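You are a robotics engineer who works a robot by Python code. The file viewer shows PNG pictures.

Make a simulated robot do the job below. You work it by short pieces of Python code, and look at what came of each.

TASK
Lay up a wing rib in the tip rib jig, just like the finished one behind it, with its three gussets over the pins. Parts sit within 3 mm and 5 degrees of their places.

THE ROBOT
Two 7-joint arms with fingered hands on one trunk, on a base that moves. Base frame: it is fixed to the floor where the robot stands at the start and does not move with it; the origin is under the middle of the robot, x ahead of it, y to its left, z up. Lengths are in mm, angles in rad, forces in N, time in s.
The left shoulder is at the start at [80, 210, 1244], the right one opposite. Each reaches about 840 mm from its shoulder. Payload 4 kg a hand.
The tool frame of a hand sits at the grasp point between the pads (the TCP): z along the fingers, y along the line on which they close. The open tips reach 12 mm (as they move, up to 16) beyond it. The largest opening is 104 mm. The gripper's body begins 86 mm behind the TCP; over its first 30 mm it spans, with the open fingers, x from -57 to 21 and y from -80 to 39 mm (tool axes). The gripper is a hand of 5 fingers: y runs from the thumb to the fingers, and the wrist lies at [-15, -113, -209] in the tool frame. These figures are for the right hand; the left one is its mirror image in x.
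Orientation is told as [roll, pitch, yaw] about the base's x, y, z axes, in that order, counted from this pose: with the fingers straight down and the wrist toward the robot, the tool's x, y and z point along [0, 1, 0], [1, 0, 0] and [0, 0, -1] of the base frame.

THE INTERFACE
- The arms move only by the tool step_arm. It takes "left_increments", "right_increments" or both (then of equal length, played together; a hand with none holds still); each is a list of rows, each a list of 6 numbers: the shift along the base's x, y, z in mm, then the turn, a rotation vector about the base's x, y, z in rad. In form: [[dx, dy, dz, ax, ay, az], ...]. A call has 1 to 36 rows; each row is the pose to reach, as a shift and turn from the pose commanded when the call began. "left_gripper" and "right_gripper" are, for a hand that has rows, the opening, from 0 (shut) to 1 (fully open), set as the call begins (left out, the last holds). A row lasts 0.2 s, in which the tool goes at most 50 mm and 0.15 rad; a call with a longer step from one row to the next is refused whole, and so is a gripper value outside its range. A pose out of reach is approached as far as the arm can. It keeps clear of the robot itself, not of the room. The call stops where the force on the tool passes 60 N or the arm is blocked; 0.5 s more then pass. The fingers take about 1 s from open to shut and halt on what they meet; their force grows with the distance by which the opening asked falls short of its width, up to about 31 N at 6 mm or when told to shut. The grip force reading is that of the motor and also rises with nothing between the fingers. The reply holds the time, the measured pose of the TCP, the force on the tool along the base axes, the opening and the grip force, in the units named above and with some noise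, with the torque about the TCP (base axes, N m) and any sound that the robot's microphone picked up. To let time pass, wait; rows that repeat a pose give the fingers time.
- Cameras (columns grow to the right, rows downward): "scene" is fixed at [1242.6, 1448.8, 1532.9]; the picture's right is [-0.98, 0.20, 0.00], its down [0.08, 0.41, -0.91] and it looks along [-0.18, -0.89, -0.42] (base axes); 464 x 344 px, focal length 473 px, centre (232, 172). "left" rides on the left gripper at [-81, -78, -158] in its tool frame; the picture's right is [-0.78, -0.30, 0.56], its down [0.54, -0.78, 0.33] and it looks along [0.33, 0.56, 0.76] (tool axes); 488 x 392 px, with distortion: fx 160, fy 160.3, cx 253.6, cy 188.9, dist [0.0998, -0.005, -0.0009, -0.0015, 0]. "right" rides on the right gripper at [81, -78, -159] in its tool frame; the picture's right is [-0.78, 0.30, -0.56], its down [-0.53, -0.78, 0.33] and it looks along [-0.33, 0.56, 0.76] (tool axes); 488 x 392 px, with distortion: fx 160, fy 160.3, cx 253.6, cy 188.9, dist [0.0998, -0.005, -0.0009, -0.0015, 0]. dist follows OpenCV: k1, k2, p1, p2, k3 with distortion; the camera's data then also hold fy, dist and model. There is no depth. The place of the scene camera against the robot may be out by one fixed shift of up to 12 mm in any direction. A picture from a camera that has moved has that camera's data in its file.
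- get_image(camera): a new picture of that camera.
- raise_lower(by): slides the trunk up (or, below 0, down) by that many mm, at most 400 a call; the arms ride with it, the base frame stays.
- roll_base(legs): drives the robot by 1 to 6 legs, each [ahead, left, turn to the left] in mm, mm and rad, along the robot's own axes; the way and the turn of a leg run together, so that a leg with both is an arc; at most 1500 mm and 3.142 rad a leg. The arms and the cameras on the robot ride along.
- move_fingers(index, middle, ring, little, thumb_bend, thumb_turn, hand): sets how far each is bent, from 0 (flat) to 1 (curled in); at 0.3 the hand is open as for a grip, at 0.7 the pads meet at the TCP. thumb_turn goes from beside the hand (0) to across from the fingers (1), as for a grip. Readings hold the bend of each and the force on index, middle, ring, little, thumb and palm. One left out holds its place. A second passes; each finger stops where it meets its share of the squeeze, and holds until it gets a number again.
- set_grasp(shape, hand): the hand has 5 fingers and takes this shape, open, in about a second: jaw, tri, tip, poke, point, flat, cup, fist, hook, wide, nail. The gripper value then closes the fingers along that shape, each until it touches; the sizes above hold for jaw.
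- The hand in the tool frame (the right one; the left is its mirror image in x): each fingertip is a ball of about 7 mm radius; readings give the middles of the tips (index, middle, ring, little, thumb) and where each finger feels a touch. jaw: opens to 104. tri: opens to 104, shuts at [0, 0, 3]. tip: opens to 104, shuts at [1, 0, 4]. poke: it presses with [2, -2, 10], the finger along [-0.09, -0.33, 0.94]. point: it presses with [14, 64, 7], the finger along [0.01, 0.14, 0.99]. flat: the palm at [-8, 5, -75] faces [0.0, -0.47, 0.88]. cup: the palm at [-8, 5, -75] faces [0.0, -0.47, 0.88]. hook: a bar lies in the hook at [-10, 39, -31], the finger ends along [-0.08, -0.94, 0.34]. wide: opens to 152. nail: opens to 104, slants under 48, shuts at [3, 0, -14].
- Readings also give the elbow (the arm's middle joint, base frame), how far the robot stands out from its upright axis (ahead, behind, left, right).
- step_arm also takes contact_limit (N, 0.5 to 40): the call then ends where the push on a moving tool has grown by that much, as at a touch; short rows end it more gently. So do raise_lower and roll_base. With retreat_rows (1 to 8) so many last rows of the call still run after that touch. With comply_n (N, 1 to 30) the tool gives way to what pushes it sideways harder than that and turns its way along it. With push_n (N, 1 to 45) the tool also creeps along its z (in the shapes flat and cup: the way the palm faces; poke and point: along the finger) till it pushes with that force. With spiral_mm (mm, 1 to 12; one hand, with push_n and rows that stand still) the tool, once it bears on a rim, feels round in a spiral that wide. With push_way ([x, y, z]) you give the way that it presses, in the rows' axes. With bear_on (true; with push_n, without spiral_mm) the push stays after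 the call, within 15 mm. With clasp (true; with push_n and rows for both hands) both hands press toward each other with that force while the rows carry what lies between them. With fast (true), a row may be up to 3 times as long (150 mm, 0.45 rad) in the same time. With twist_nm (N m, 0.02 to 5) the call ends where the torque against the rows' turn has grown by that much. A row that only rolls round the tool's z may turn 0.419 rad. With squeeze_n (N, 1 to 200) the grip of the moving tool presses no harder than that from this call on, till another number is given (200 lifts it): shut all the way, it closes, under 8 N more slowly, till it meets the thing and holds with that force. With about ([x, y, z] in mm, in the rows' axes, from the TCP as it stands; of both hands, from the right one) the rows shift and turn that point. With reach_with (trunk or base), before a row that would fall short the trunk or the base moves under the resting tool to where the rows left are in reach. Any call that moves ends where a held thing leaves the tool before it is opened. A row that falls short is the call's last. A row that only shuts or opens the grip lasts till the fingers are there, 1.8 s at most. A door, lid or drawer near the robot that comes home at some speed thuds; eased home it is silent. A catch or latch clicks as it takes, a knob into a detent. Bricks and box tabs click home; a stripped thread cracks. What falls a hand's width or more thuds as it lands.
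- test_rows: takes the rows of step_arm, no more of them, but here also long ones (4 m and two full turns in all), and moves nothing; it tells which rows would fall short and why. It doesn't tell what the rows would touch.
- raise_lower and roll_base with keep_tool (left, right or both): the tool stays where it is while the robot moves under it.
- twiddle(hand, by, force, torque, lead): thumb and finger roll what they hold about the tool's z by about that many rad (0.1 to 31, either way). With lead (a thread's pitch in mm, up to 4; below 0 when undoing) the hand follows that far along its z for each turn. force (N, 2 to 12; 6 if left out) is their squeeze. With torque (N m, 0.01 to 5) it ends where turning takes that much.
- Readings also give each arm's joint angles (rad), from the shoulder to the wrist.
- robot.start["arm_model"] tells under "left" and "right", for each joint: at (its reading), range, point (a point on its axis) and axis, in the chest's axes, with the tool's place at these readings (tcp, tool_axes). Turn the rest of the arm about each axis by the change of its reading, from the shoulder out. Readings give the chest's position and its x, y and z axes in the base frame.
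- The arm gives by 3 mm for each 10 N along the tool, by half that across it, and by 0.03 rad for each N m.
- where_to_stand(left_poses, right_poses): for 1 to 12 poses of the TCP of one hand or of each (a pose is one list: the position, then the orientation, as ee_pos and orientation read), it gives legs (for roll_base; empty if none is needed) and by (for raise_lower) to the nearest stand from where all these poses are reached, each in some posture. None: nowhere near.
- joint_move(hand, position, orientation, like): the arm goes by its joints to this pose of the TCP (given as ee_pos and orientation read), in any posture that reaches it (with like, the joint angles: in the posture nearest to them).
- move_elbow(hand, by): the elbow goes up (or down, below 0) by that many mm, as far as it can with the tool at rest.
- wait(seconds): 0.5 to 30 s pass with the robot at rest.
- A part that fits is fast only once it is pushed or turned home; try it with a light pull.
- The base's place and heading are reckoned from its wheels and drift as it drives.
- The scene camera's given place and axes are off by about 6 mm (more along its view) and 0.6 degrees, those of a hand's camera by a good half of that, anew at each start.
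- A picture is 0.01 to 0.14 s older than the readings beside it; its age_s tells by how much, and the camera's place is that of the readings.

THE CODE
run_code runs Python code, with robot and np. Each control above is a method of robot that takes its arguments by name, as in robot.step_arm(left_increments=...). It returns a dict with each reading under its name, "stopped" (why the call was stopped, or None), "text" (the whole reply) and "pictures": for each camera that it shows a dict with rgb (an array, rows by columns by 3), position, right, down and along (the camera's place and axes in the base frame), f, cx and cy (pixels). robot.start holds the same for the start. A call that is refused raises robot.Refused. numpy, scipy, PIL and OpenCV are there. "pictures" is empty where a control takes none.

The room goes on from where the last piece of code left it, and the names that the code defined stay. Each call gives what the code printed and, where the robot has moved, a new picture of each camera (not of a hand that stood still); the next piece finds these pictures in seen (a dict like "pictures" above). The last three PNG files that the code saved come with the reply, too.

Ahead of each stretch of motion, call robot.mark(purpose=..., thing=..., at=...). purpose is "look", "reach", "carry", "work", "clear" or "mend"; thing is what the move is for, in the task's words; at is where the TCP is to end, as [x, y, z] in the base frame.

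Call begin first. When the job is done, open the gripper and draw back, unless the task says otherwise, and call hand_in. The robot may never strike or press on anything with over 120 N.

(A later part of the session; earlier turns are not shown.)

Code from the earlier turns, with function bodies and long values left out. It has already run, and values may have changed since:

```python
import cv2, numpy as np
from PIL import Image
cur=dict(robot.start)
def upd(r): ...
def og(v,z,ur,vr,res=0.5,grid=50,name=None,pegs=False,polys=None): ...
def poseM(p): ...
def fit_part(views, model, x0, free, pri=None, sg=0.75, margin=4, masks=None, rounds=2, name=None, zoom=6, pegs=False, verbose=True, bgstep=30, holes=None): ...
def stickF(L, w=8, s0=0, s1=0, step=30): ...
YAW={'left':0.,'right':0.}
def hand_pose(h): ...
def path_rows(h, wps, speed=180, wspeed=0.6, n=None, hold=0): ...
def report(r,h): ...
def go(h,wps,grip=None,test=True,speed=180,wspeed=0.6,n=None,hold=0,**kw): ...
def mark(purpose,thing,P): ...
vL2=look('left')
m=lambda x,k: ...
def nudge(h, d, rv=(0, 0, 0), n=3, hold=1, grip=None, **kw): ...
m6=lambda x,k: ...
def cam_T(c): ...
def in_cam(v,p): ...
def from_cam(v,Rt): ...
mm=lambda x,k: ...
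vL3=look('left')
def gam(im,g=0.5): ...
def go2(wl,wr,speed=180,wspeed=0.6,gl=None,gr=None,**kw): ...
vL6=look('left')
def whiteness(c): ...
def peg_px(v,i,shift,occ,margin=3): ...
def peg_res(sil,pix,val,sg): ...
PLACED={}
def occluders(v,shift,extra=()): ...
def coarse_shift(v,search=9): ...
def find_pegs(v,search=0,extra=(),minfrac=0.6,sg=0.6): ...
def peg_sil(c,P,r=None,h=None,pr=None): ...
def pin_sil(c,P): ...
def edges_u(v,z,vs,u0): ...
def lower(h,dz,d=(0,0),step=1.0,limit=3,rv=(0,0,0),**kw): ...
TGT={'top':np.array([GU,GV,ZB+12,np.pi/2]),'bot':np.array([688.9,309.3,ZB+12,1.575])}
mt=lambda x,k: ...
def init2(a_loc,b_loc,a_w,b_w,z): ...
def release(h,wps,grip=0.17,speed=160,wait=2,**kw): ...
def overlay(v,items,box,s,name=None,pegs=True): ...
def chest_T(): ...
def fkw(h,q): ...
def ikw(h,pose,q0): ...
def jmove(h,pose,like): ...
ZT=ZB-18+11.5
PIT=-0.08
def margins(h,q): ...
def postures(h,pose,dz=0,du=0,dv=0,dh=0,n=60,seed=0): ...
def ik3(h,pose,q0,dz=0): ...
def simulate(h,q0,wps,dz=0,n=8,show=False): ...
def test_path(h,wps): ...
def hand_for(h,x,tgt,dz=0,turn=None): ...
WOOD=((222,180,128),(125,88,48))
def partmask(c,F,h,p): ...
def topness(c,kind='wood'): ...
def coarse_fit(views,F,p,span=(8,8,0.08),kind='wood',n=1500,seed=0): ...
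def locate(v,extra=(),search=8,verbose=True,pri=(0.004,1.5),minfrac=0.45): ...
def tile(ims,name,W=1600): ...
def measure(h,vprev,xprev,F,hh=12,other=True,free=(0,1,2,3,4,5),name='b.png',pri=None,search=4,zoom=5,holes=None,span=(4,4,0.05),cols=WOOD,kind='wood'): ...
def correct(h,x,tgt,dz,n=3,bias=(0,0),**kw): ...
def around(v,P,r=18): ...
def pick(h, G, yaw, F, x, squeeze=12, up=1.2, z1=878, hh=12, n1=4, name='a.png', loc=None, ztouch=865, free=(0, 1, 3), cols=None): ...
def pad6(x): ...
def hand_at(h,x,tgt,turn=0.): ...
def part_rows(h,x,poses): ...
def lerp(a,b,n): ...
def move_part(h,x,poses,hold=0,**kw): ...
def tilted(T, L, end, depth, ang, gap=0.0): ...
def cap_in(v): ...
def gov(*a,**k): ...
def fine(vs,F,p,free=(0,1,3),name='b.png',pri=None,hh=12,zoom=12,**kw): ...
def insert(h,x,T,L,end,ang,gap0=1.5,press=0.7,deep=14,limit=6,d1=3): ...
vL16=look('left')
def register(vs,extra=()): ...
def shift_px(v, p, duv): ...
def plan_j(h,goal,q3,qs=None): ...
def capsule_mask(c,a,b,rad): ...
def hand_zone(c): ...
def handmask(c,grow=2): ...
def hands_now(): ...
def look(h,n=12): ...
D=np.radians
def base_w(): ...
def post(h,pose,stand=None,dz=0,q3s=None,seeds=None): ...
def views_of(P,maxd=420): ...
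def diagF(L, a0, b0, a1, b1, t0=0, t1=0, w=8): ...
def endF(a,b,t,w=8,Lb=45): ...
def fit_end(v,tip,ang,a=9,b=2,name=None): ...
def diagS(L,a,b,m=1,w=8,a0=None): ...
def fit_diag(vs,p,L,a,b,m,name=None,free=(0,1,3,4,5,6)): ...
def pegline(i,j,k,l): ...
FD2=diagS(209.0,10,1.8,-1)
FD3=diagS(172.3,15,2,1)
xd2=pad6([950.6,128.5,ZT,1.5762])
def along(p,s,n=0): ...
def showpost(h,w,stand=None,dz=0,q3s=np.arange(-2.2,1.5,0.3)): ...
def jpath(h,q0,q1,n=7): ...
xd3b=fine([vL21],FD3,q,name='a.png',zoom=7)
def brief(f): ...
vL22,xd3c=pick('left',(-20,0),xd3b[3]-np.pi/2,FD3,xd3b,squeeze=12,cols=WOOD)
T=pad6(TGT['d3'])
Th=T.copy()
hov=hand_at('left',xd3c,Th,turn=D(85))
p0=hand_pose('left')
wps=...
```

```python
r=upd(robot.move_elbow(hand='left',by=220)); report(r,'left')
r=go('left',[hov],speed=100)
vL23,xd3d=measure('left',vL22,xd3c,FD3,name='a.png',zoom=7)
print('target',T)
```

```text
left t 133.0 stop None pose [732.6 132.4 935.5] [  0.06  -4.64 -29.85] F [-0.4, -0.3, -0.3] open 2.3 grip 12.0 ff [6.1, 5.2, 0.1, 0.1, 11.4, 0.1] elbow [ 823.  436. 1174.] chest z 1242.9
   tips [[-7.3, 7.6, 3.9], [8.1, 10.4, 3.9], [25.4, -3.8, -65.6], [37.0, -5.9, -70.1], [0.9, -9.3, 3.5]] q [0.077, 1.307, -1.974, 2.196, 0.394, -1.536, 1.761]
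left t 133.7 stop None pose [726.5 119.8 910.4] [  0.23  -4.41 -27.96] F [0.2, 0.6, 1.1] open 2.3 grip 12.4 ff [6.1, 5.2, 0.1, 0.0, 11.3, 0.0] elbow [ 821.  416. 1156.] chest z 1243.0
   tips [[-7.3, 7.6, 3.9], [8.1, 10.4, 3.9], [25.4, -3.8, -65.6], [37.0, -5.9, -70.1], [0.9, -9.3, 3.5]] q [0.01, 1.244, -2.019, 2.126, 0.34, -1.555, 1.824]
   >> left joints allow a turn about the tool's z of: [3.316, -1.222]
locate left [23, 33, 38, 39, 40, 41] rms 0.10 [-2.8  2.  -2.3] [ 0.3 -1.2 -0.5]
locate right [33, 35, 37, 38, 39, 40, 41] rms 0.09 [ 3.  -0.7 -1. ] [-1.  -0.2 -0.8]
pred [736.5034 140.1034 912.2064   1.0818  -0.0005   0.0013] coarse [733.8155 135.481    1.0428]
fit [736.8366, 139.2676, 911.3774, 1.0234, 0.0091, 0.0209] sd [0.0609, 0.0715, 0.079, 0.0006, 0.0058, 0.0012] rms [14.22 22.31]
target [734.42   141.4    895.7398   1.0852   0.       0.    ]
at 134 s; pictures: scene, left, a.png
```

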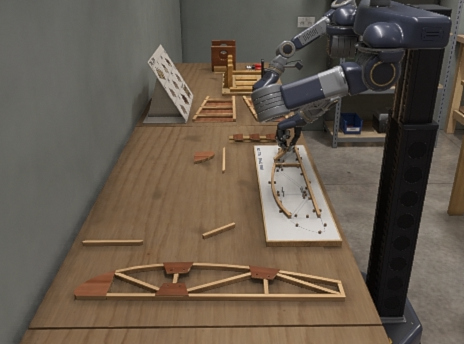

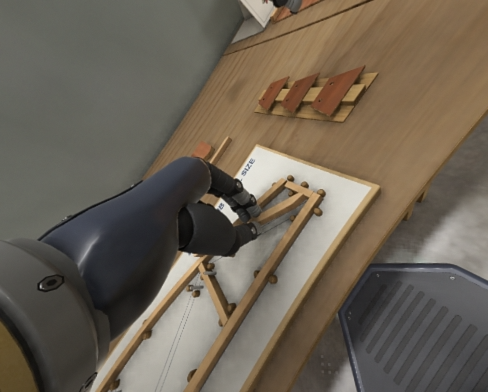

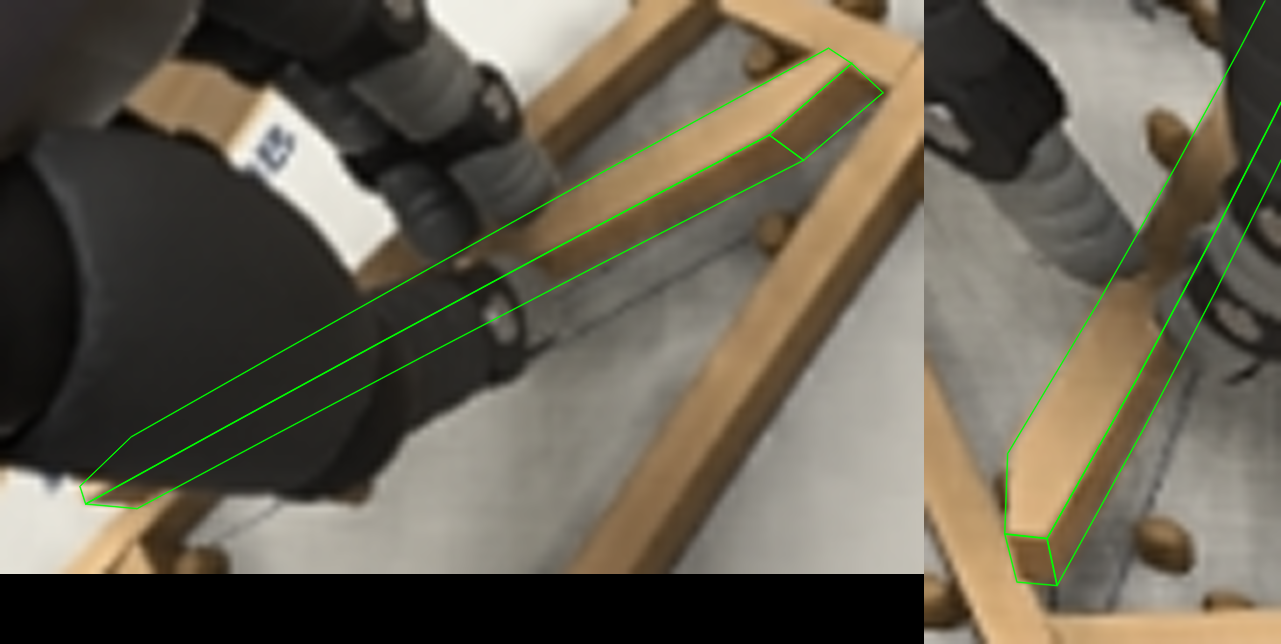

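```python
vs=measure.vs
xd3e=fine(vs,FD3,xd3d,free=(0,1,2,3,4,5),name='a.png',zoom=8,pri={4:(0,0.02)})
def ends(x,L): R,t=poseM(pad6(x)); return np.round([t+R@[-L/2,0,-12],t+R@[L/2,0,-12]],1).tolist()
print(ends(xd3d,172.3),ends(xd3e,172.3),ends(T,172.3))
Image.fromarray(gov(vs[1],[(FD3,12,xd3e)],around(vs[1],(750,150,900),70),5)).save('b.png')
```

```text
fit [736.67, 139.4024, 910.5574, 1.0265, 0.0011, 0.0328] sd [0.0815, 0.094, 0.1281, 0.0008, 0.0056, 0.002] rms [4.71 4.68]
[[691.8, 65.6, 901.2], [781.4, 212.7, 897.6]] [[691.9, 65.4, 901.4], [781.0, 212.7, 895.7]] [[694.2, 65.2, 883.7], [774.6, 217.6, 883.7]]
at 134 s; pictures: a.png, b.png
```

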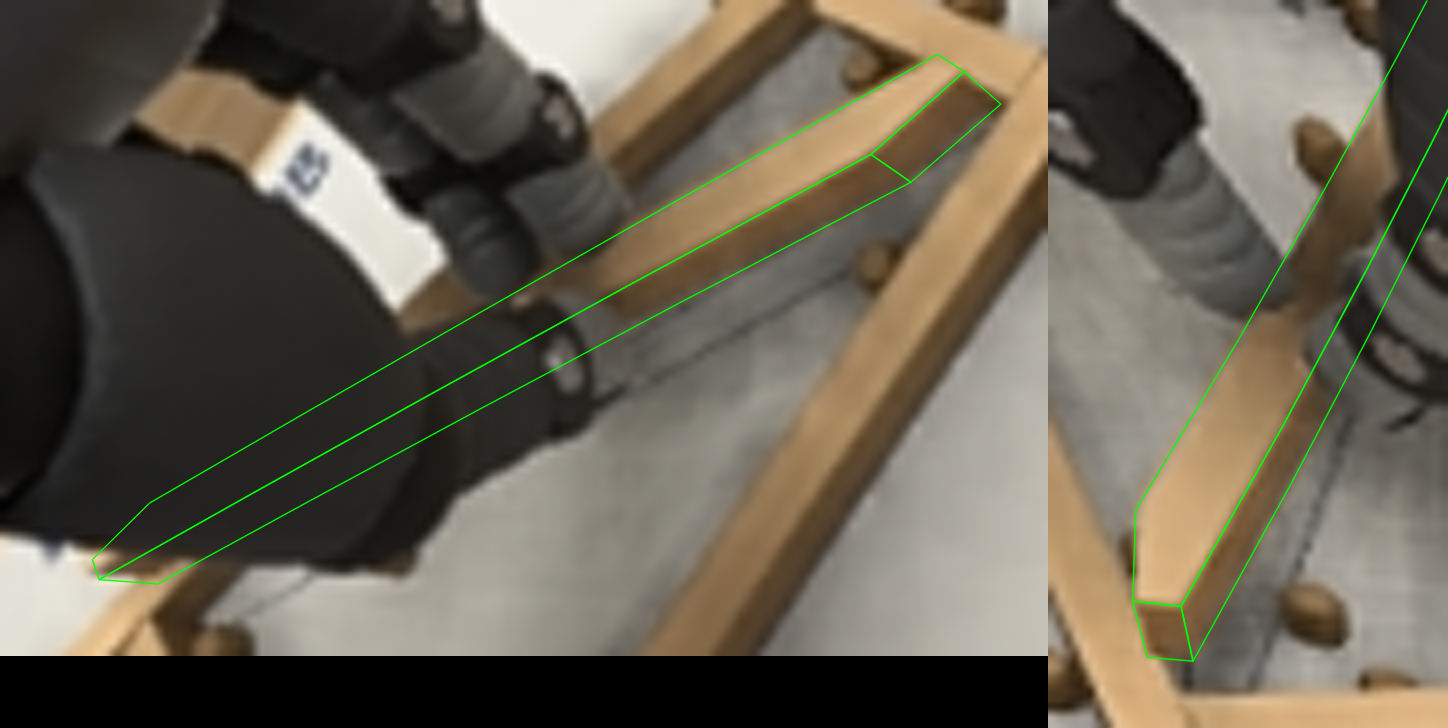

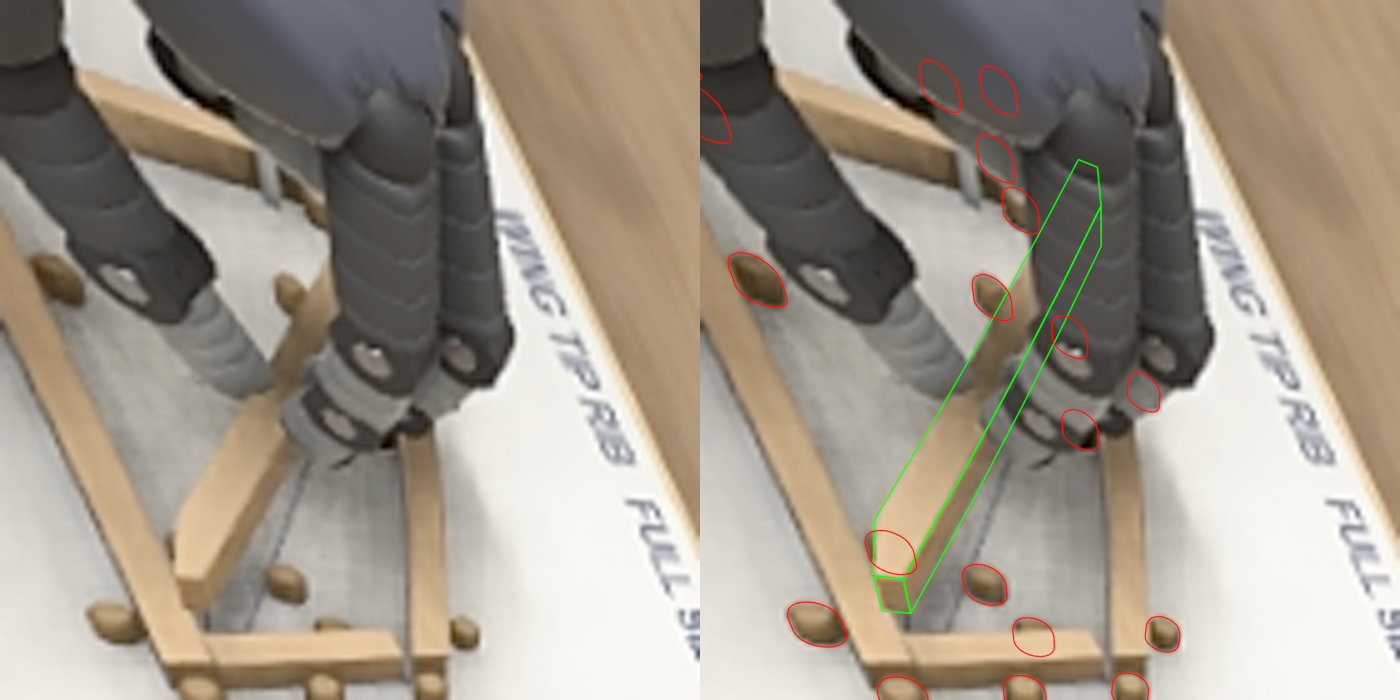

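```python
L3=172.5
xm=(xd3d+xd3e)/2; xm[4]=0
pre=tilted(T,L3,1,-3.0,0.035,2.5); print(ends(pre,L3))
up_=xm.copy(); up_[2]+=2; up_[[0,1,3]]=xm[[0,1,3]]*0.7+pre[[0,1,3]]*0.3
r=move_part('left',xm,[up_]+lerp(up_,pre,2),hold=1)
vL24,xd3f=measure('left',vL23,xm,FD3,name='c.png',zoom=7,span=(2,2,0.02))
xd3g=fine(measure.vs,FD3,xd3f,free=(0,1,2,3,4,5),name='a.png',zoom=8,pri={4:(0,0.02)})
print(ends(xd3f,L3),ends(xd3g,L3))
```

```text
[[693.1, 63.0, 904.8], [773.5, 215.5, 898.7]]
left t 134.8 stop None pose [723.6 121.  914. ] [ -0.06  -4.24 -24.12] F [0.8, 0.0, -0.1] open 2.3 grip 12.1 ff [6.3, 5.2, 0.1, 0.0, 11.3, 0.0] elbow [ 815.  410. 1148.] chest z 1243.0
   tips [[-7.3, 7.6, 3.9], [8.1, 10.4, 3.9], [25.4, -3.8, -65.6], [37.0, -5.9, -70.1], [0.9, -9.3, 3.5]] q [-0.021, 1.218, -1.979, 2.119, 0.358, -1.632, 1.859]
   >> left joints allow a turn about the tool's z of: [3.142, -1.222]
[[-8.0, 4.4, 3.8], [7.7, 4.1, 4.4], None, None, [0.0, -4.3, 2.9]] [-0.03, 0.0, 0.02]
locate left [23, 33, 38, 41] rms 0.08 [-2.   0.  -3.7] [ 0.8 -0.3 -0.4]
locate right [33, 35, 37, 38, 39, 41] rms 0.10 [ 3.  -0.4 -1.1] [-0.8  0.  -0.9]
pred [733.8367 139.3279 915.399    1.0897  -0.0013   0.0321] coarse [722.4266 118.1853   1.11  ]
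fit [723.7162, 120.1469, 916.9389, 1.0944, -0.0028, 0.0109] sd [0.0356, 0.0511, 0.0749, 0.0006, 0.0044, 0.0016] rms [26.57 32.9 ]
fit [723.1247, 119.4511, 914.8153, 1.1017, -0.0171, 0.0775] sd [0.0543, 0.0831, 0.0879, 0.0007, 0.0041, 0.002] rms [14.16 18.04]
[[684.1, 43.4, 905.9], [763.2, 196.7, 904.0]] [[684.0, 41.9, 909.5], [761.8, 195.2, 896.2]]
at 135 s; pictures: scene, left, c.png, a.png
```

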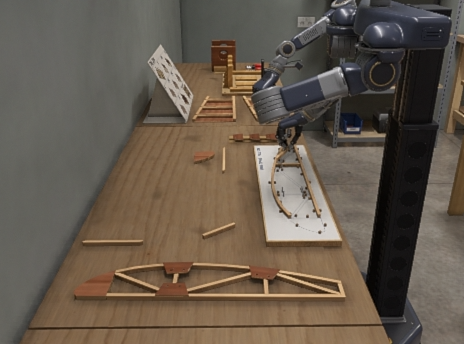

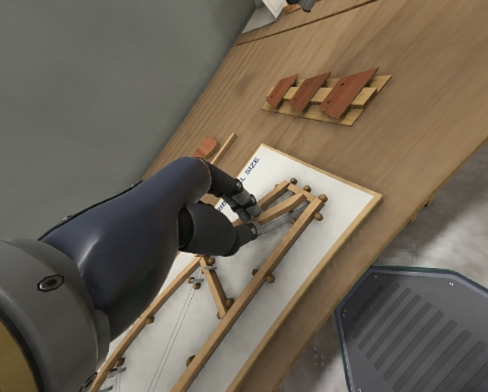

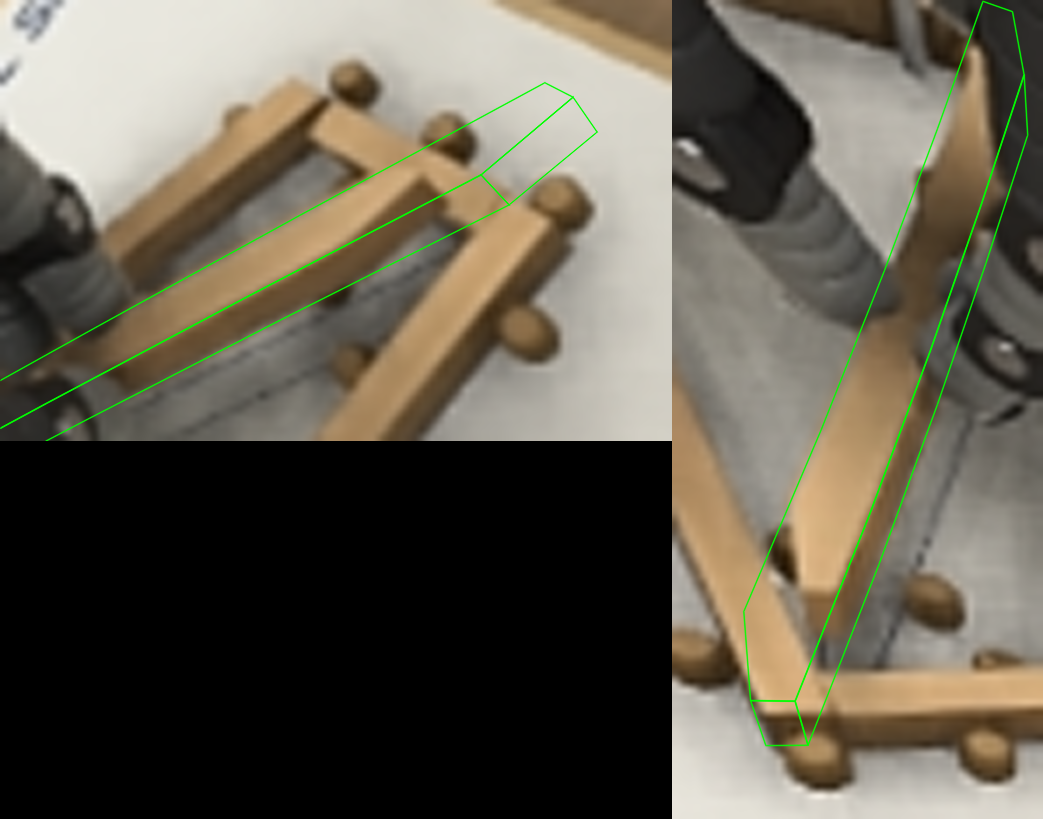

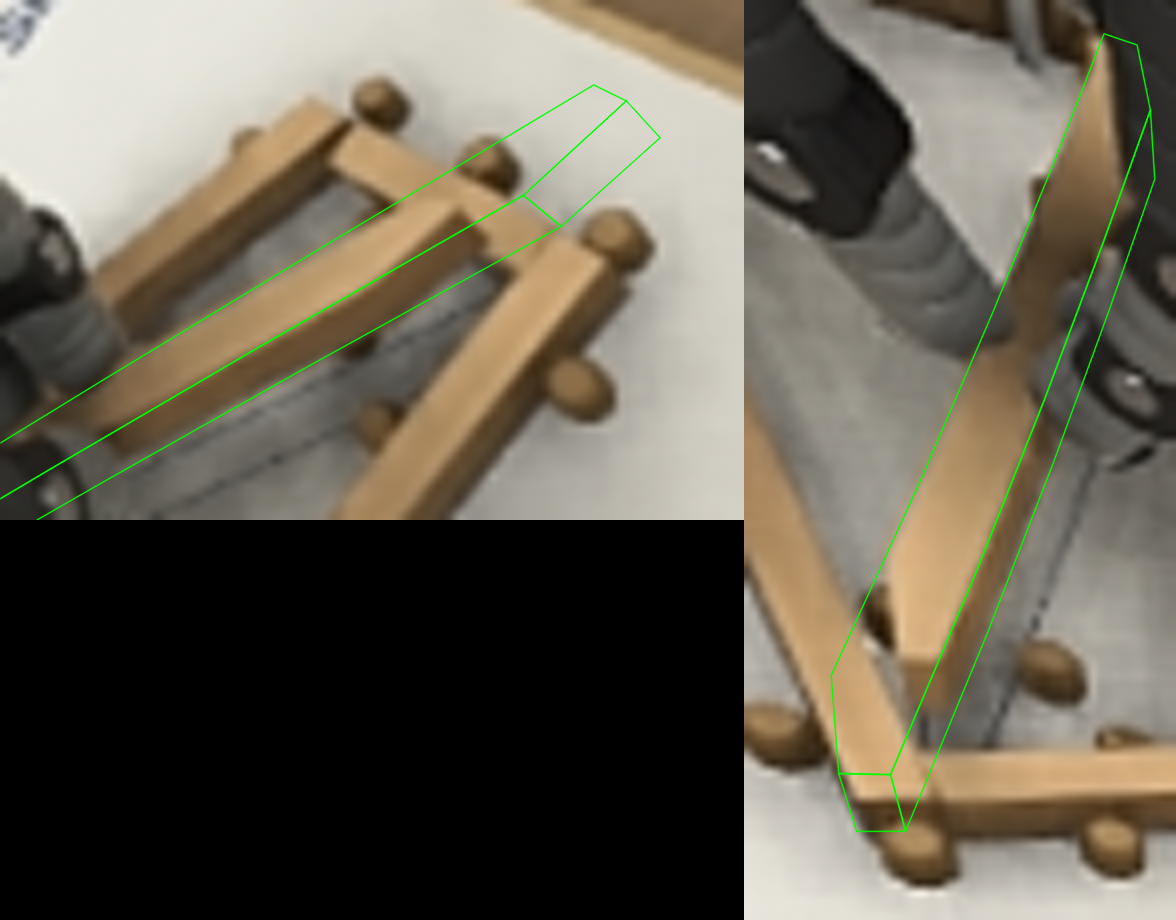

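```python
vs=measure.vs; p=from_cam(vL24,in_cam(vL23,xm))
for w in vs: locate(w,[(FD3,13,p)],search=2)
p=from_cam(vL24,in_cam(vL23,xm)); print(p)
xd3g=fine(vs,FD3,p,free=(0,1,2,3,4,5),name='a.png',zoom=8,pri={4:(0,0.02)})
print(ends(p,L3),ends(xd3g,L3),ends(pre,L3))
```

```text
locate left [23, 33, 38, 39, 40, 41] rms 0.08 [-1.6 -0.1 -3.9] [ 0.8 -0.3 -0.5]
locate right [33, 35, 37, 38, 39, 40, 41] rms 0.09 [ 2.9 -0.4 -1.2] [-0.9 -0.  -0.8]
[733.8395 139.3288 915.3425   1.0895  -0.0012   0.0317]
fit [733.7828, 139.1125, 915.0161, 1.0893, -0.0072, 0.0375] sd [0.0811, 0.1028, 0.145, 0.0008, 0.0045, 0.0023] rms [5.46 5.07]
[[693.8, 62.6, 906.1], [773.6, 215.4, 900.6]] [[693.7, 62.3, 906.3], [773.6, 215.1, 899.8]] [[693.1, 63.0, 904.8], [773.5, 215.5, 898.7]]
at 135 s; pictures: a.png
```

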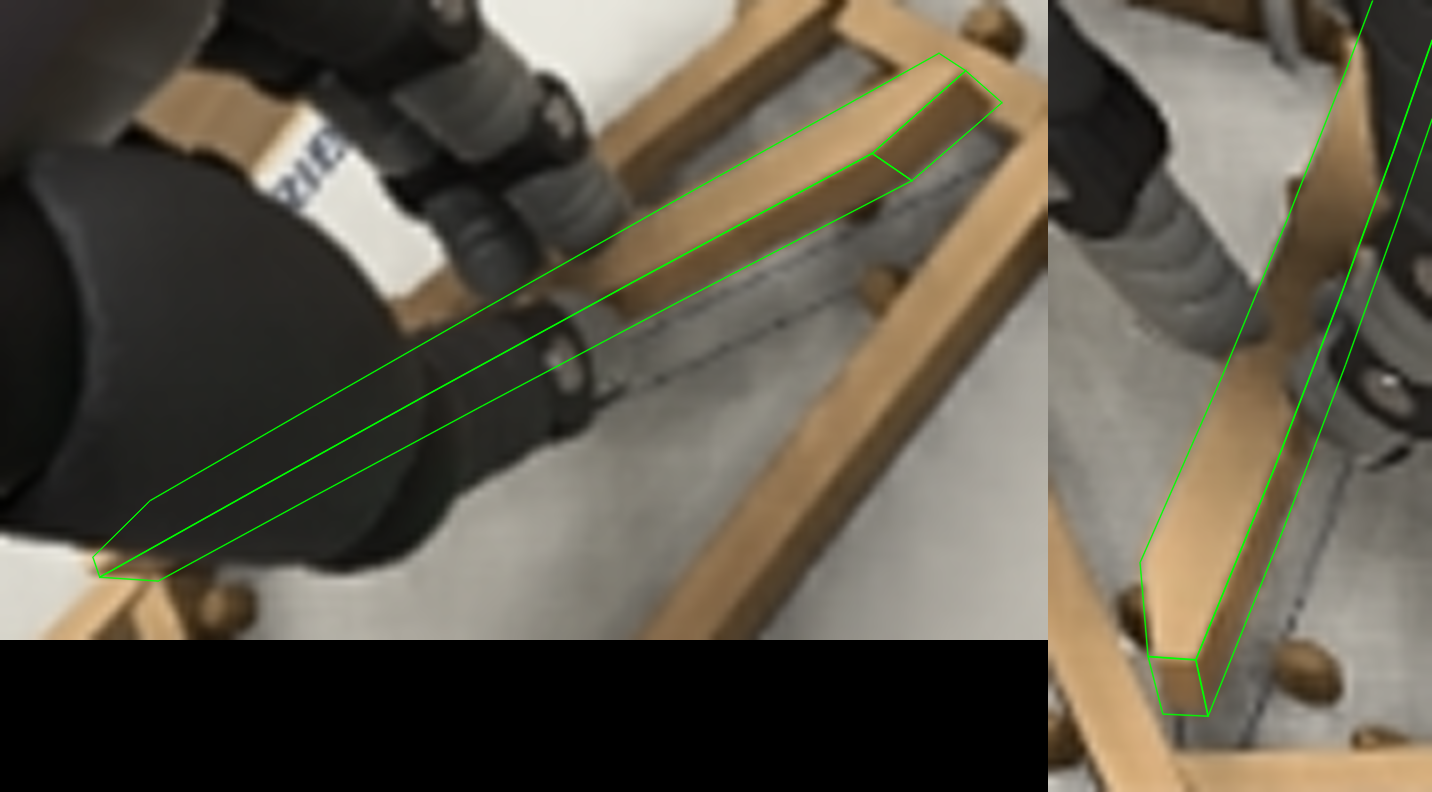

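```python
def offT(T,L,n0,n1):
    t=pad6(T).copy(); t[:2]=along(T,0,(n0+n1)/2); t[3]+=(n1-n0)/L; return t
T2=offT(T,L3,-0.5,0.5)
r=insert('left',xd3g,T2,L3,1,0.045,gap0=2.5,press=1.1,deep=14,limit=5,d1=3.5)
vL25=look('left'); vR30=look('right'); p=from_cam(vL25,in_cam(vL24,xd3g))
for w in (vL25,vR30): locate(w,[(FD3,13,p)],search=2)
p=from_cam(vL25,in_cam(vL24,xd3g)); print(ends(p,L3),ends(T,L3))
tile([gov(vL25,[(FD3,12,T)],around(vL25,(730,135,890),75),5),gov(vR30,[(FD3,12,T)],around(vR30,(730,135,890),60),5)],'a.png')
```

```text
left t 138.9 stop None pose [723.8 122.  893. ] [  2.18  -4.07 -24.41] F [0.1, 0.7, 0.0] open 3.9 grip 11.5 ff [6.1, 5.7, 0.0, 0.0, 11.5, 0.1] elbow [ 814.  399. 1142.] chest z 1242.8
   tips [[-9.2, 7.8, 2.9], [9.4, 9.2, 3.7], [25.4, -3.8, -65.6], [37.0, -5.9, -70.1], [0.9, -9.3, 3.5]] q [-0.047, 1.196, -2.03, 2.066, 0.335, -1.625, 1.869]
   >> left joints allow a turn about the tool's z of: [1.571, -1.222]
[[-9.2, 2.2, 2.5], [9.1, 3.9, 4.0], None, None, [0.4, -3.8, 2.6]] [-0.01, -0.01, -0.02]
locate left [23, 33, 36, 38, 39, 40, 41] rms 0.09 [-0.1  2.6 -3.1] [ 0.3 -0.3 -1.8]
locate right [35, 37, 38, 39, 40, 41] rms 0.11 [1.  0.6 1.6] [-0.4  0.2 -0.5]
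[[693.8, 65.0, 882.4], [773.9, 217.7, 882.6]] [[694.2, 65.1, 883.7], [774.7, 217.7, 883.7]]
at 139 s; pictures: scene, left, a.png
```

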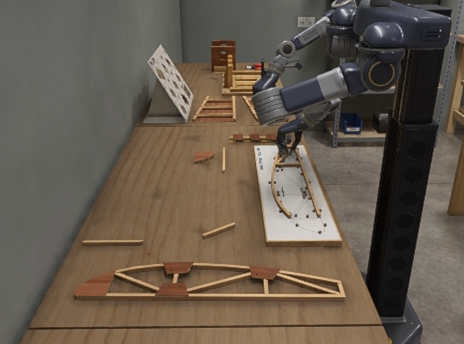

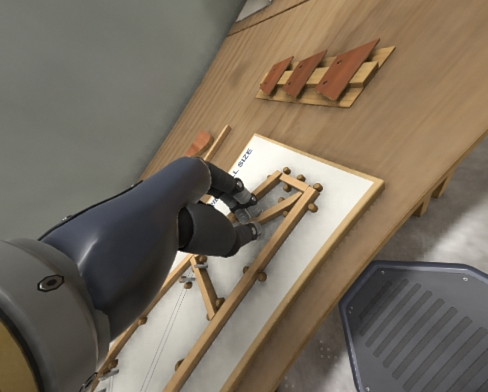

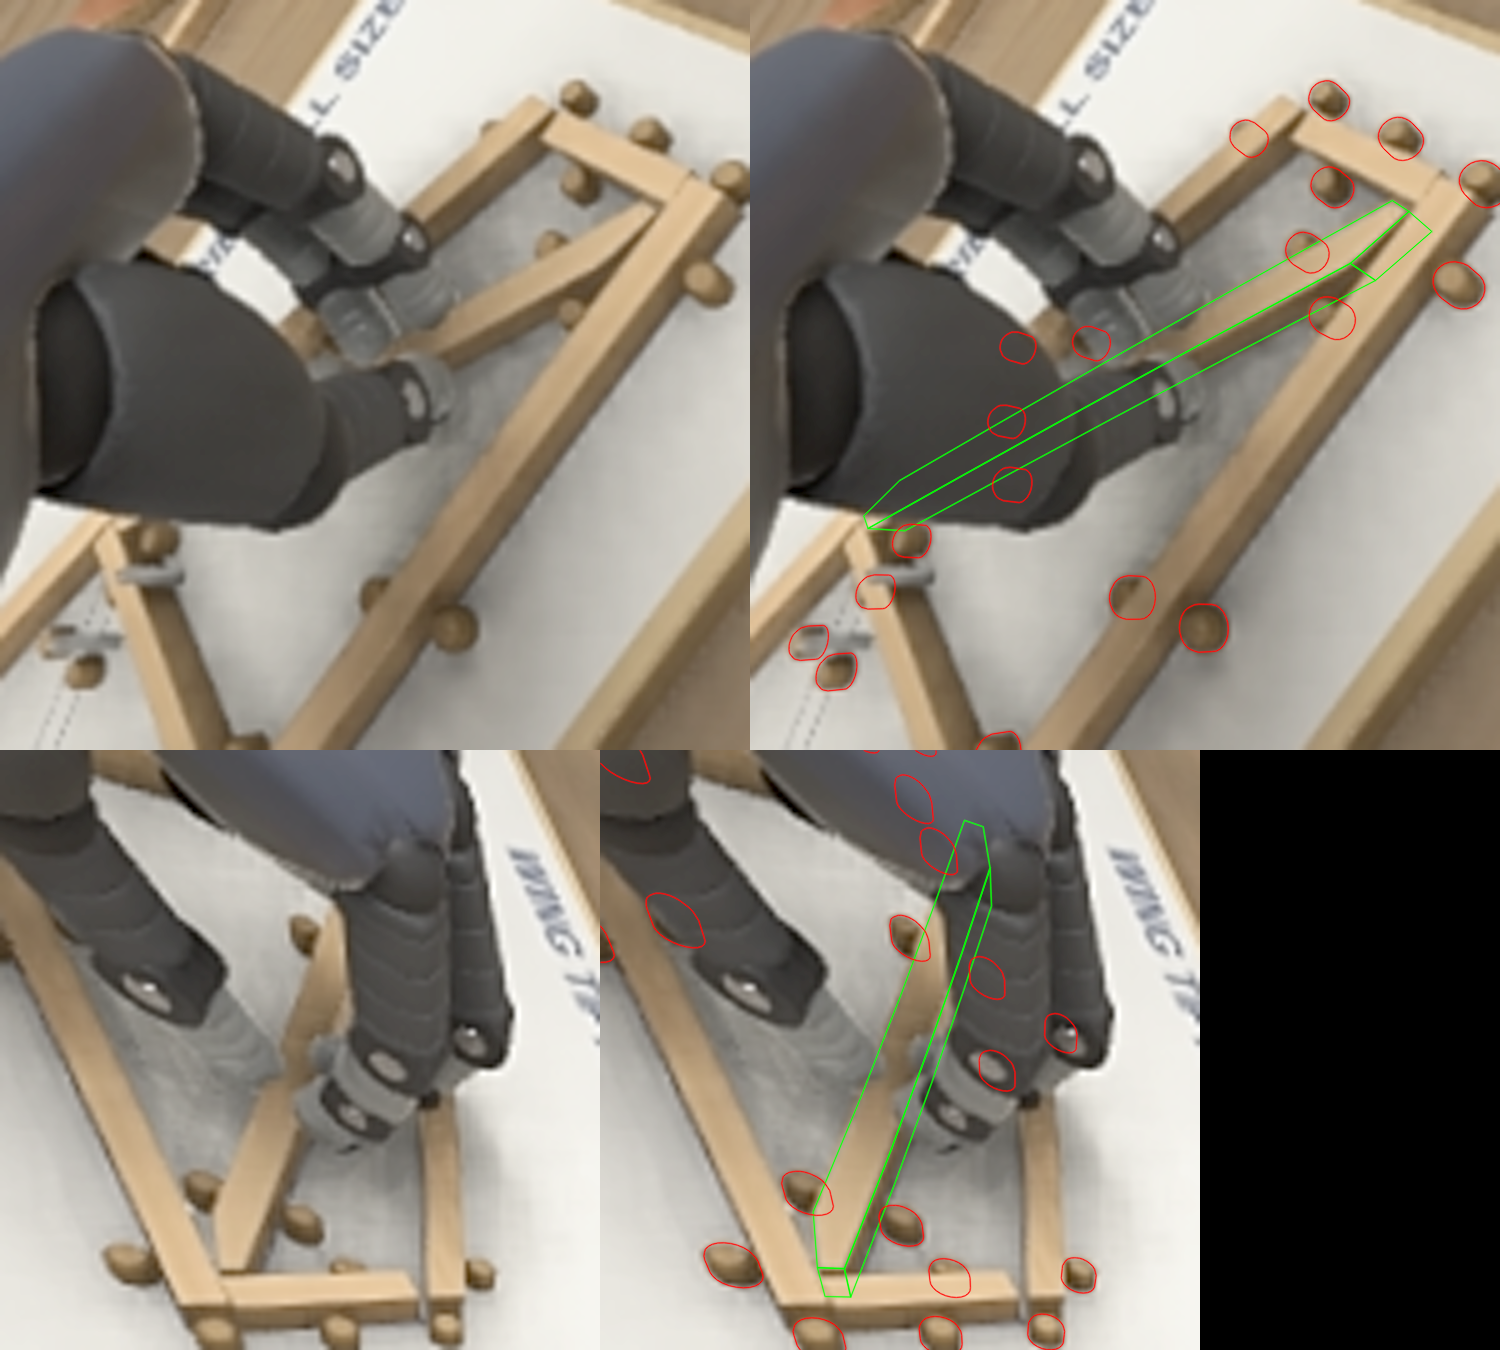

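```python
print([(a,b) for a,b,_ in views_of((960,602,ZT))[:8]]); print([(a,b) for a,b,_ in views_of((1003,630,ZT))[:8]]); print([(a,b) for a,b,_ in views_of((918,575,ZT))[:8]])
p1_0=pad6([960.5,602.5,ZT,np.arctan2(55,85)])
ims=[]
for a,b,v in views_of((960,602,ZT))[:6]:
    im=og(v,ZT,(900,1020),(555,650),res=0.25,grid=1000); cv2.putText(im,b,(5,20),0,0.6,(255,255,255),1); ims.append(im)
tile(ims,'a.png',W=1200)
```

```text
[(1.28, 'vL4'), (1.26, 'vL5'), (1.06, 'vL3'), (0.98, 'vL2'), (0.61, 'vL16'), (0.51, 'vL6'), (0.42, 'vL11'), (0.42, 'vL12')]
[(1.1, 'vL4'), (1.08, 'vL5'), (0.94, 'vL3'), (0.75, 'vL2'), (0.62, 'vL16'), (0.51, 'vL6'), (0.42, 'vL11'), (0.42, 'vL12')]
[(1.33, 'vL2'), (1.21, 'vL3'), (0.7, 'vR18'), (0.61, 'vL16'), (0.52, 'vL6'), (0.42, 'vL11'), (0.42, 'vL12'), (0.42, 'vL13')]
at 139 s; pictures: a.png
```

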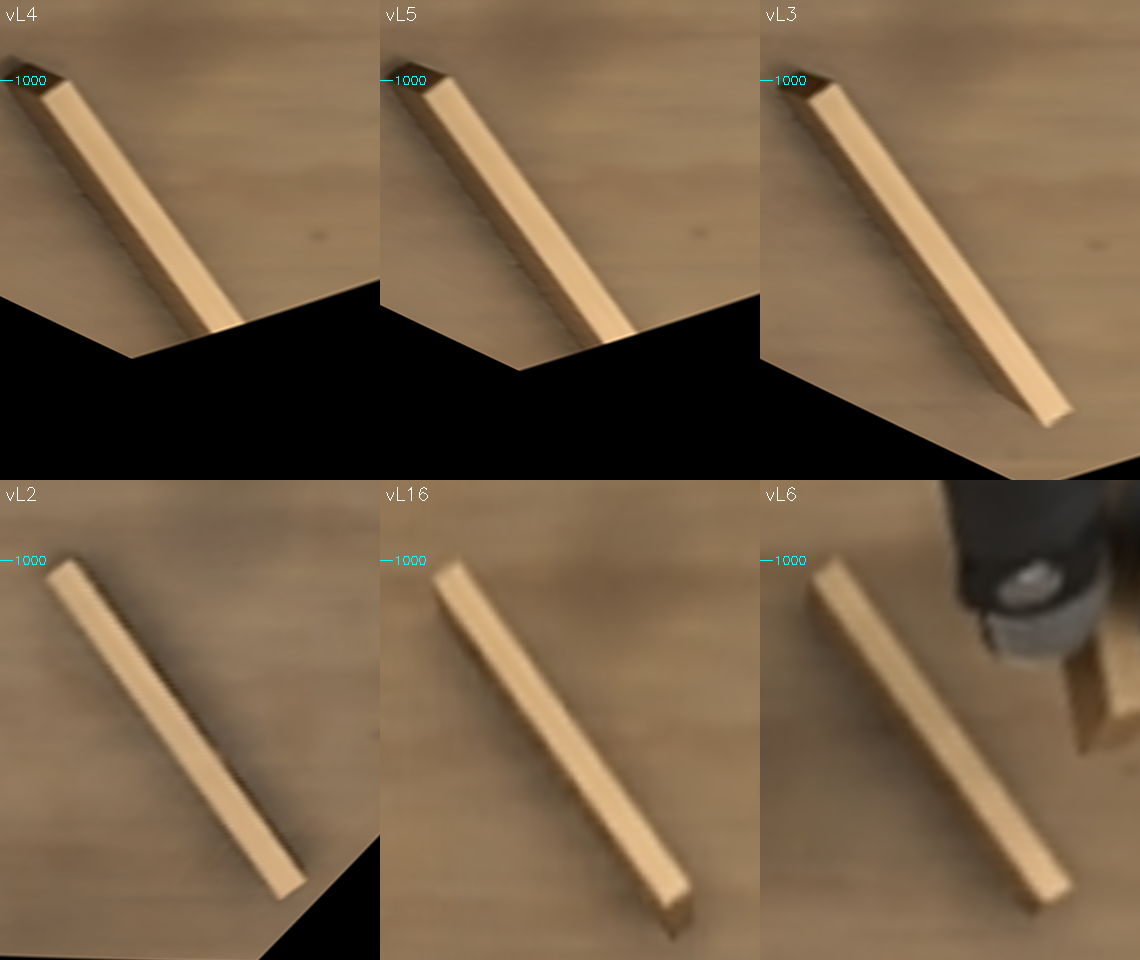

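```python
p1_0=[957.3,605.3,ZT,0.625]
for v in (vL2,vL3,vL16,vL6):
    x=fit_part([v],lambda x,k:(stickF(x[4],8,x[5],x[6]),12,x[:4]),np.r_[p1_0,100,0,0],{0:.05,1:.05,3:.0005,4:.05,5:.01,6:.01},sg=0.62,margin=3,rounds=3,tstep=20)
print(cap_in(419),cap_in(423),cap_in(427))
```

```text
fit [957.9552, 605.8844, 877.2398, 0.6257, 99.5495, 0.0062, -0.0029] sd [0.0385, 0.0326, 0.0004, 0.0951, 0.0145, 0.0465] rms [4.56]
fit [956.4786, 605.1498, 877.2398, 0.628, 101.0737, 0.0518, 0.0031] sd [0.0257, 0.0203, 0.0003, 0.0634, 0.0212, 0.0137] rms [4.42]
fit [956.5781, 604.7375, 877.2398, 0.6229, 100.5685, 0.0273, 0.068] sd [0.0754, 0.0551, 0.0007, 0.1821, 0.041, 0.0702] rms [4.5]
fit [956.9546, 604.7517, 877.2398, 0.6225, 100.2211, 0.102, 0.0405] sd [0.11, 0.081, 0.001, 0.2616, 0.0724, 0.1044] rms [4.17]
(692.3396799999999, np.float64(793.6679649672636)) (692.3228799999999, np.float64(793.4936849115542)) (692.30608, np.float64(793.2908694745698))
at 139 s; pictures: none, as the robot has not moved
```

```python
PLACED['d3']=(FD3,12,TGT['d3'])
FP1=stickF(100.2); xp1=pad6([956.8,605.0,ZT,0.625]); TGT['p1']=np.array([742.9,423.05,TGT['p2'][2],0.004])
def both(wl,wr,dl=0,dr=0,gl=None,gr=None,sl=180,sr=180,ws=0.6,**kw):
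    a,ea=path_rows('left',wl,sl,ws); b,eb=path_rows('right',wr,sr,ws)
    a=[[0.]*6]*dl+a; b=[[0.]*6]*dr+b; n=max(len(a),len(b)); a+=a[-1:]*(n-len(a)); b+=b[-1:]*(n-len(b)); print('rows',n)
    t=robot.test_rows(left_increments=a,right_increments=b)['text']
    if not t.startswith('every'): print('NOT MOVED',t); return None
    if gl is not None: kw['left_gripper']=gl
    if gr is not None: kw['right_gripper']=gr
    r=upd(robot.step_arm(left_increments=a,right_increments=b,**kw))
    if not r['stopped']: YAW['left']=ea[5]; YAW['right']=eb[5]
    report(r,'left'); report(r,'right'); return r
p0=hand_pose('left')
mark('clear','rear diagonal',[p0[0],p0[1],925])
r=release('left',[[p0[0]-0.5,p0[1]+0.3,925,*p0[3:]]],grip=0.12,speed=120,wait=2)
vL26=look('left'); locate(vL26,search=2)
mark('reach','front post and middle diagonal',[*xp1[:2],875])
r=both([[745,190,960,0,PIT,D(-30)],[915,540,945,0,PIT,D(-50)],[*xp1[:2],905,0,PIT,xp1[3]-np.pi/2]],[[925,95,945,0,PIT,D(5)],[*xd2[:2],905,0,PIT,xd2[3]-np.pi/2]],dr=6,gl=0.2,gr=0.2,sl=220)
vL27=look('left'); vR31=look('right')
gov(vL26,[(FD3,12,T)],around(vL26,(730,135,890),75),5,name='a.png')
```

```text
left t 140.8 stop None pose [725.5 124.7 926.2] [  2.18  -4.07 -24.41] F [0.0, -1.1, -1.0] open 11.4 grip 0.0 ff [0.0, 0.0, 0.0, 0.0, 0.0, 0.0] elbow [ 818.  402. 1149.] chest z 1242.8
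   tips [[-8.6, 13.2, 4.5], [9.0, 13.1, 3.4], [24.9, -6.5, -56.5], [37.2, -7.6, -63.3], [0.8, -12.9, 3.2]] q [-0.045, 1.232, -1.929, 2.126, 0.41, -1.691, 1.819]
   >> left joints allow a turn about the tool's z of: [1.396, -1.222]
locate left [23, 33, 36, 38, 39, 40, 41] rms 0.09 [ 0.2  0.6 -1.9] [ 1.1 -0.   0.8]
rows 20
left t 147.9 stop None pose [955.2 604.  904.4] [ -0.23  -4.53 -53.86] F [0.4, -0.2, 0.2] open 20.8 grip 0.0 ff [0.0, 0.0, 0.1, 0.1, 0.1, 0.0] elbow [ 598.  667. 1124.] chest z 1244.1
   tips [[-8.8, 17.7, 3.8], [9.3, 17.9, 4.2], [25.0, -7.1, -55.2], [36.6, -8.2, -62.0], [0.4, -18.8, 3.1]] q [1.262, 1.166, -1.431, 1.038, 1.855, -1.241, -1.321]
   >> left joints allow a turn about the tool's z of: [1.571, -4.189]
   >> right joints allow a turn about the tool's z of: [1.92, -0.873]
right t 147.9 stop None pose [952.  132.  904.7] [ 0.23 -4.58  0.34] F [0.4, -0.2, -0.5] open 19.1 grip 0.0 ff [0.1, 0.1, 0.1, 0.0, 0.2, 0.0] elbow [ 745. -178. 1098.] chest z 1244.1
   tips [[9.3, 17.1, 3.7], [-9.0, 18.2, 4.0], [-24.9, -6.8, -55.0], [-35.5, -8.1, -62.1], [0.0, -17.6, 3.1]] q [0.545, 1.063, -1.7, 1.763, 0.346, -1.344, 1.339]
   >> left joints allow a turn about the tool's z of: [1.571, -4.189]
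   >> right joints allow a turn about the tool's z of: [1.92, -0.873]
at 148 s; pictures: scene, right, left, a.png
```

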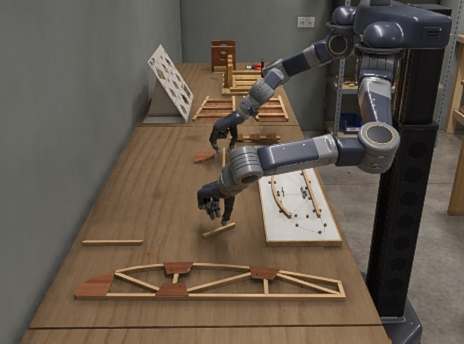

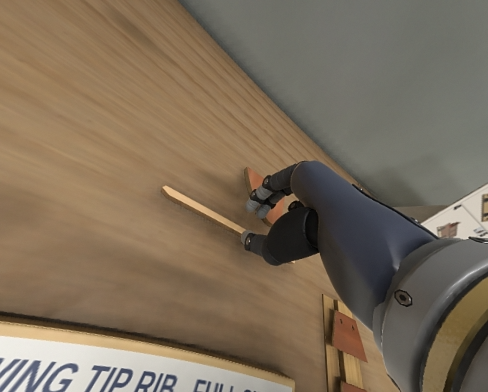

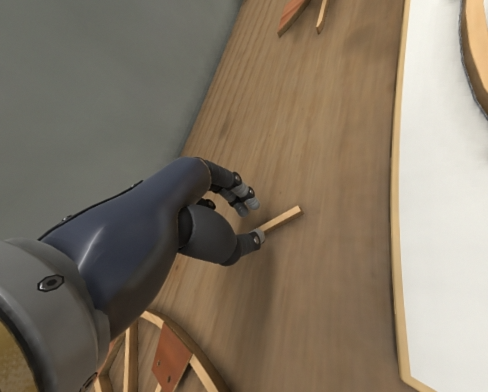

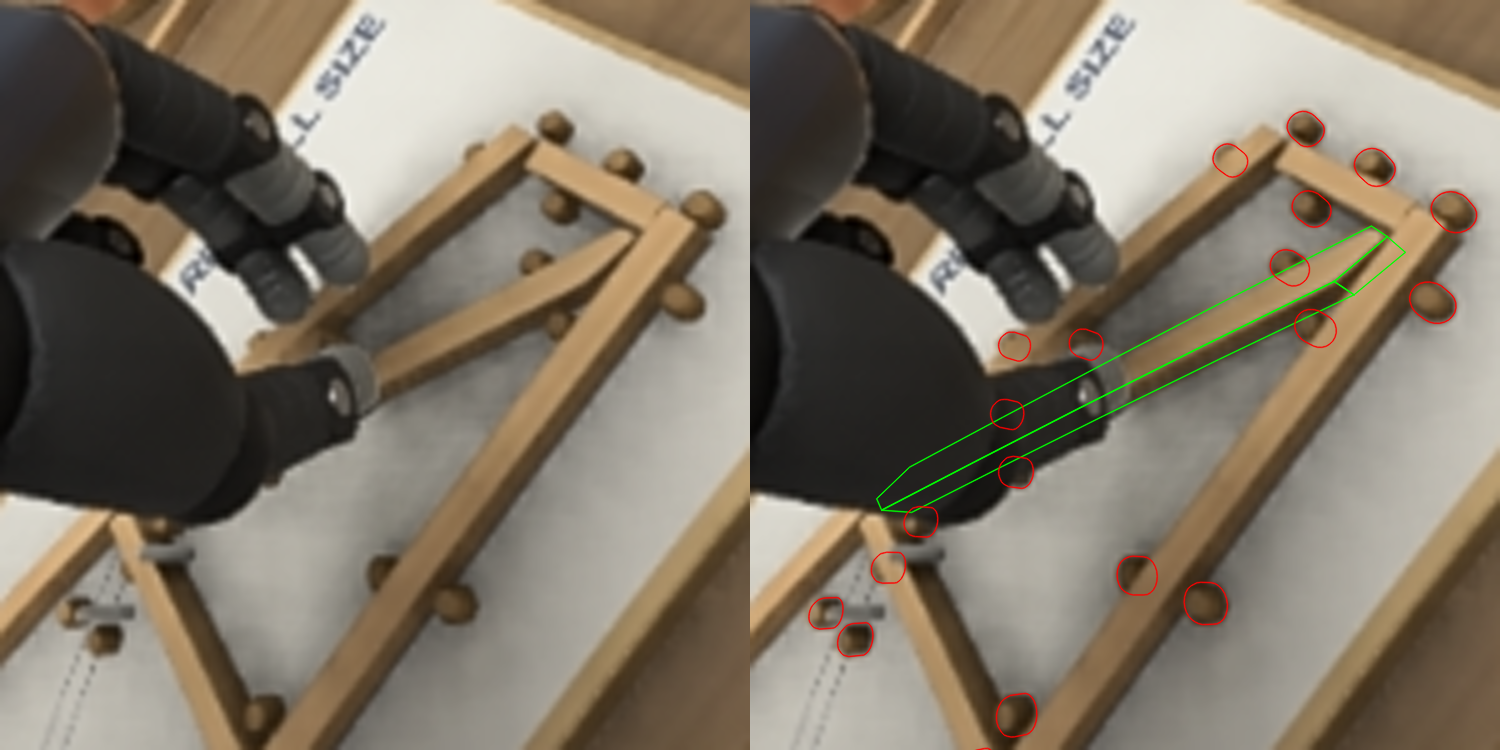

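```python
xd2b=fine([vR31],FD2,coarse_fit([vR31],FD2,xd2,(4,4,0.02),n=300),name='a.png',zoom=7); xp1b=fine([vL27],FP1,xp1,name='b.png',zoom=7)
print(xd2,xp1)
assert np.abs(xd2b-xd2)[:2].max()<4 and np.abs(xp1b-xp1)[:2].max()<4
mark('reach','middle diagonal',[*xd2b[:2],875])
vR32,xd2c=pick('right',(0,0),xd2b[3]-np.pi/2,FD2,xd2b,squeeze=12,name='a.png')
mark('reach','front post',[*xp1b[:2],875])
vL28,xp1c=pick('left',(0,0),xp1b[3]-np.pi/2,FP1,xp1b,squeeze=12,name='b.png')
```

```text
fit [949.3536, 143.6192, 877.2398, 1.5743, 0.0, 0.0] sd [0.0262, 1.1605, 0.0005] rms [8.2]
fit [955.4958, 605.2126, 877.2398, 0.6234, 0.0, 0.0] sd [0.1945, 0.137, 0.0012] rms [4.17]
[950.6    128.5    877.2398   1.5762   0.       0.    ] [956.8    605.     877.2398   0.625    0.       0.    ]
Traceback (most recent call last):
  File "code108", line 4, in <module>
    assert np.abs(xd2b-xd2)[:2].max()<4 and np.abs(xp1b-xp1)[:2].max()<4
           ^^^^^^^^^^^^^^^^^^^^^^^^^^^^^^^^^^^^^^^^^^^^^^^^^^^^^^^^^^^^^
AssertionError
at 148 s; pictures: a.png, b.png
```

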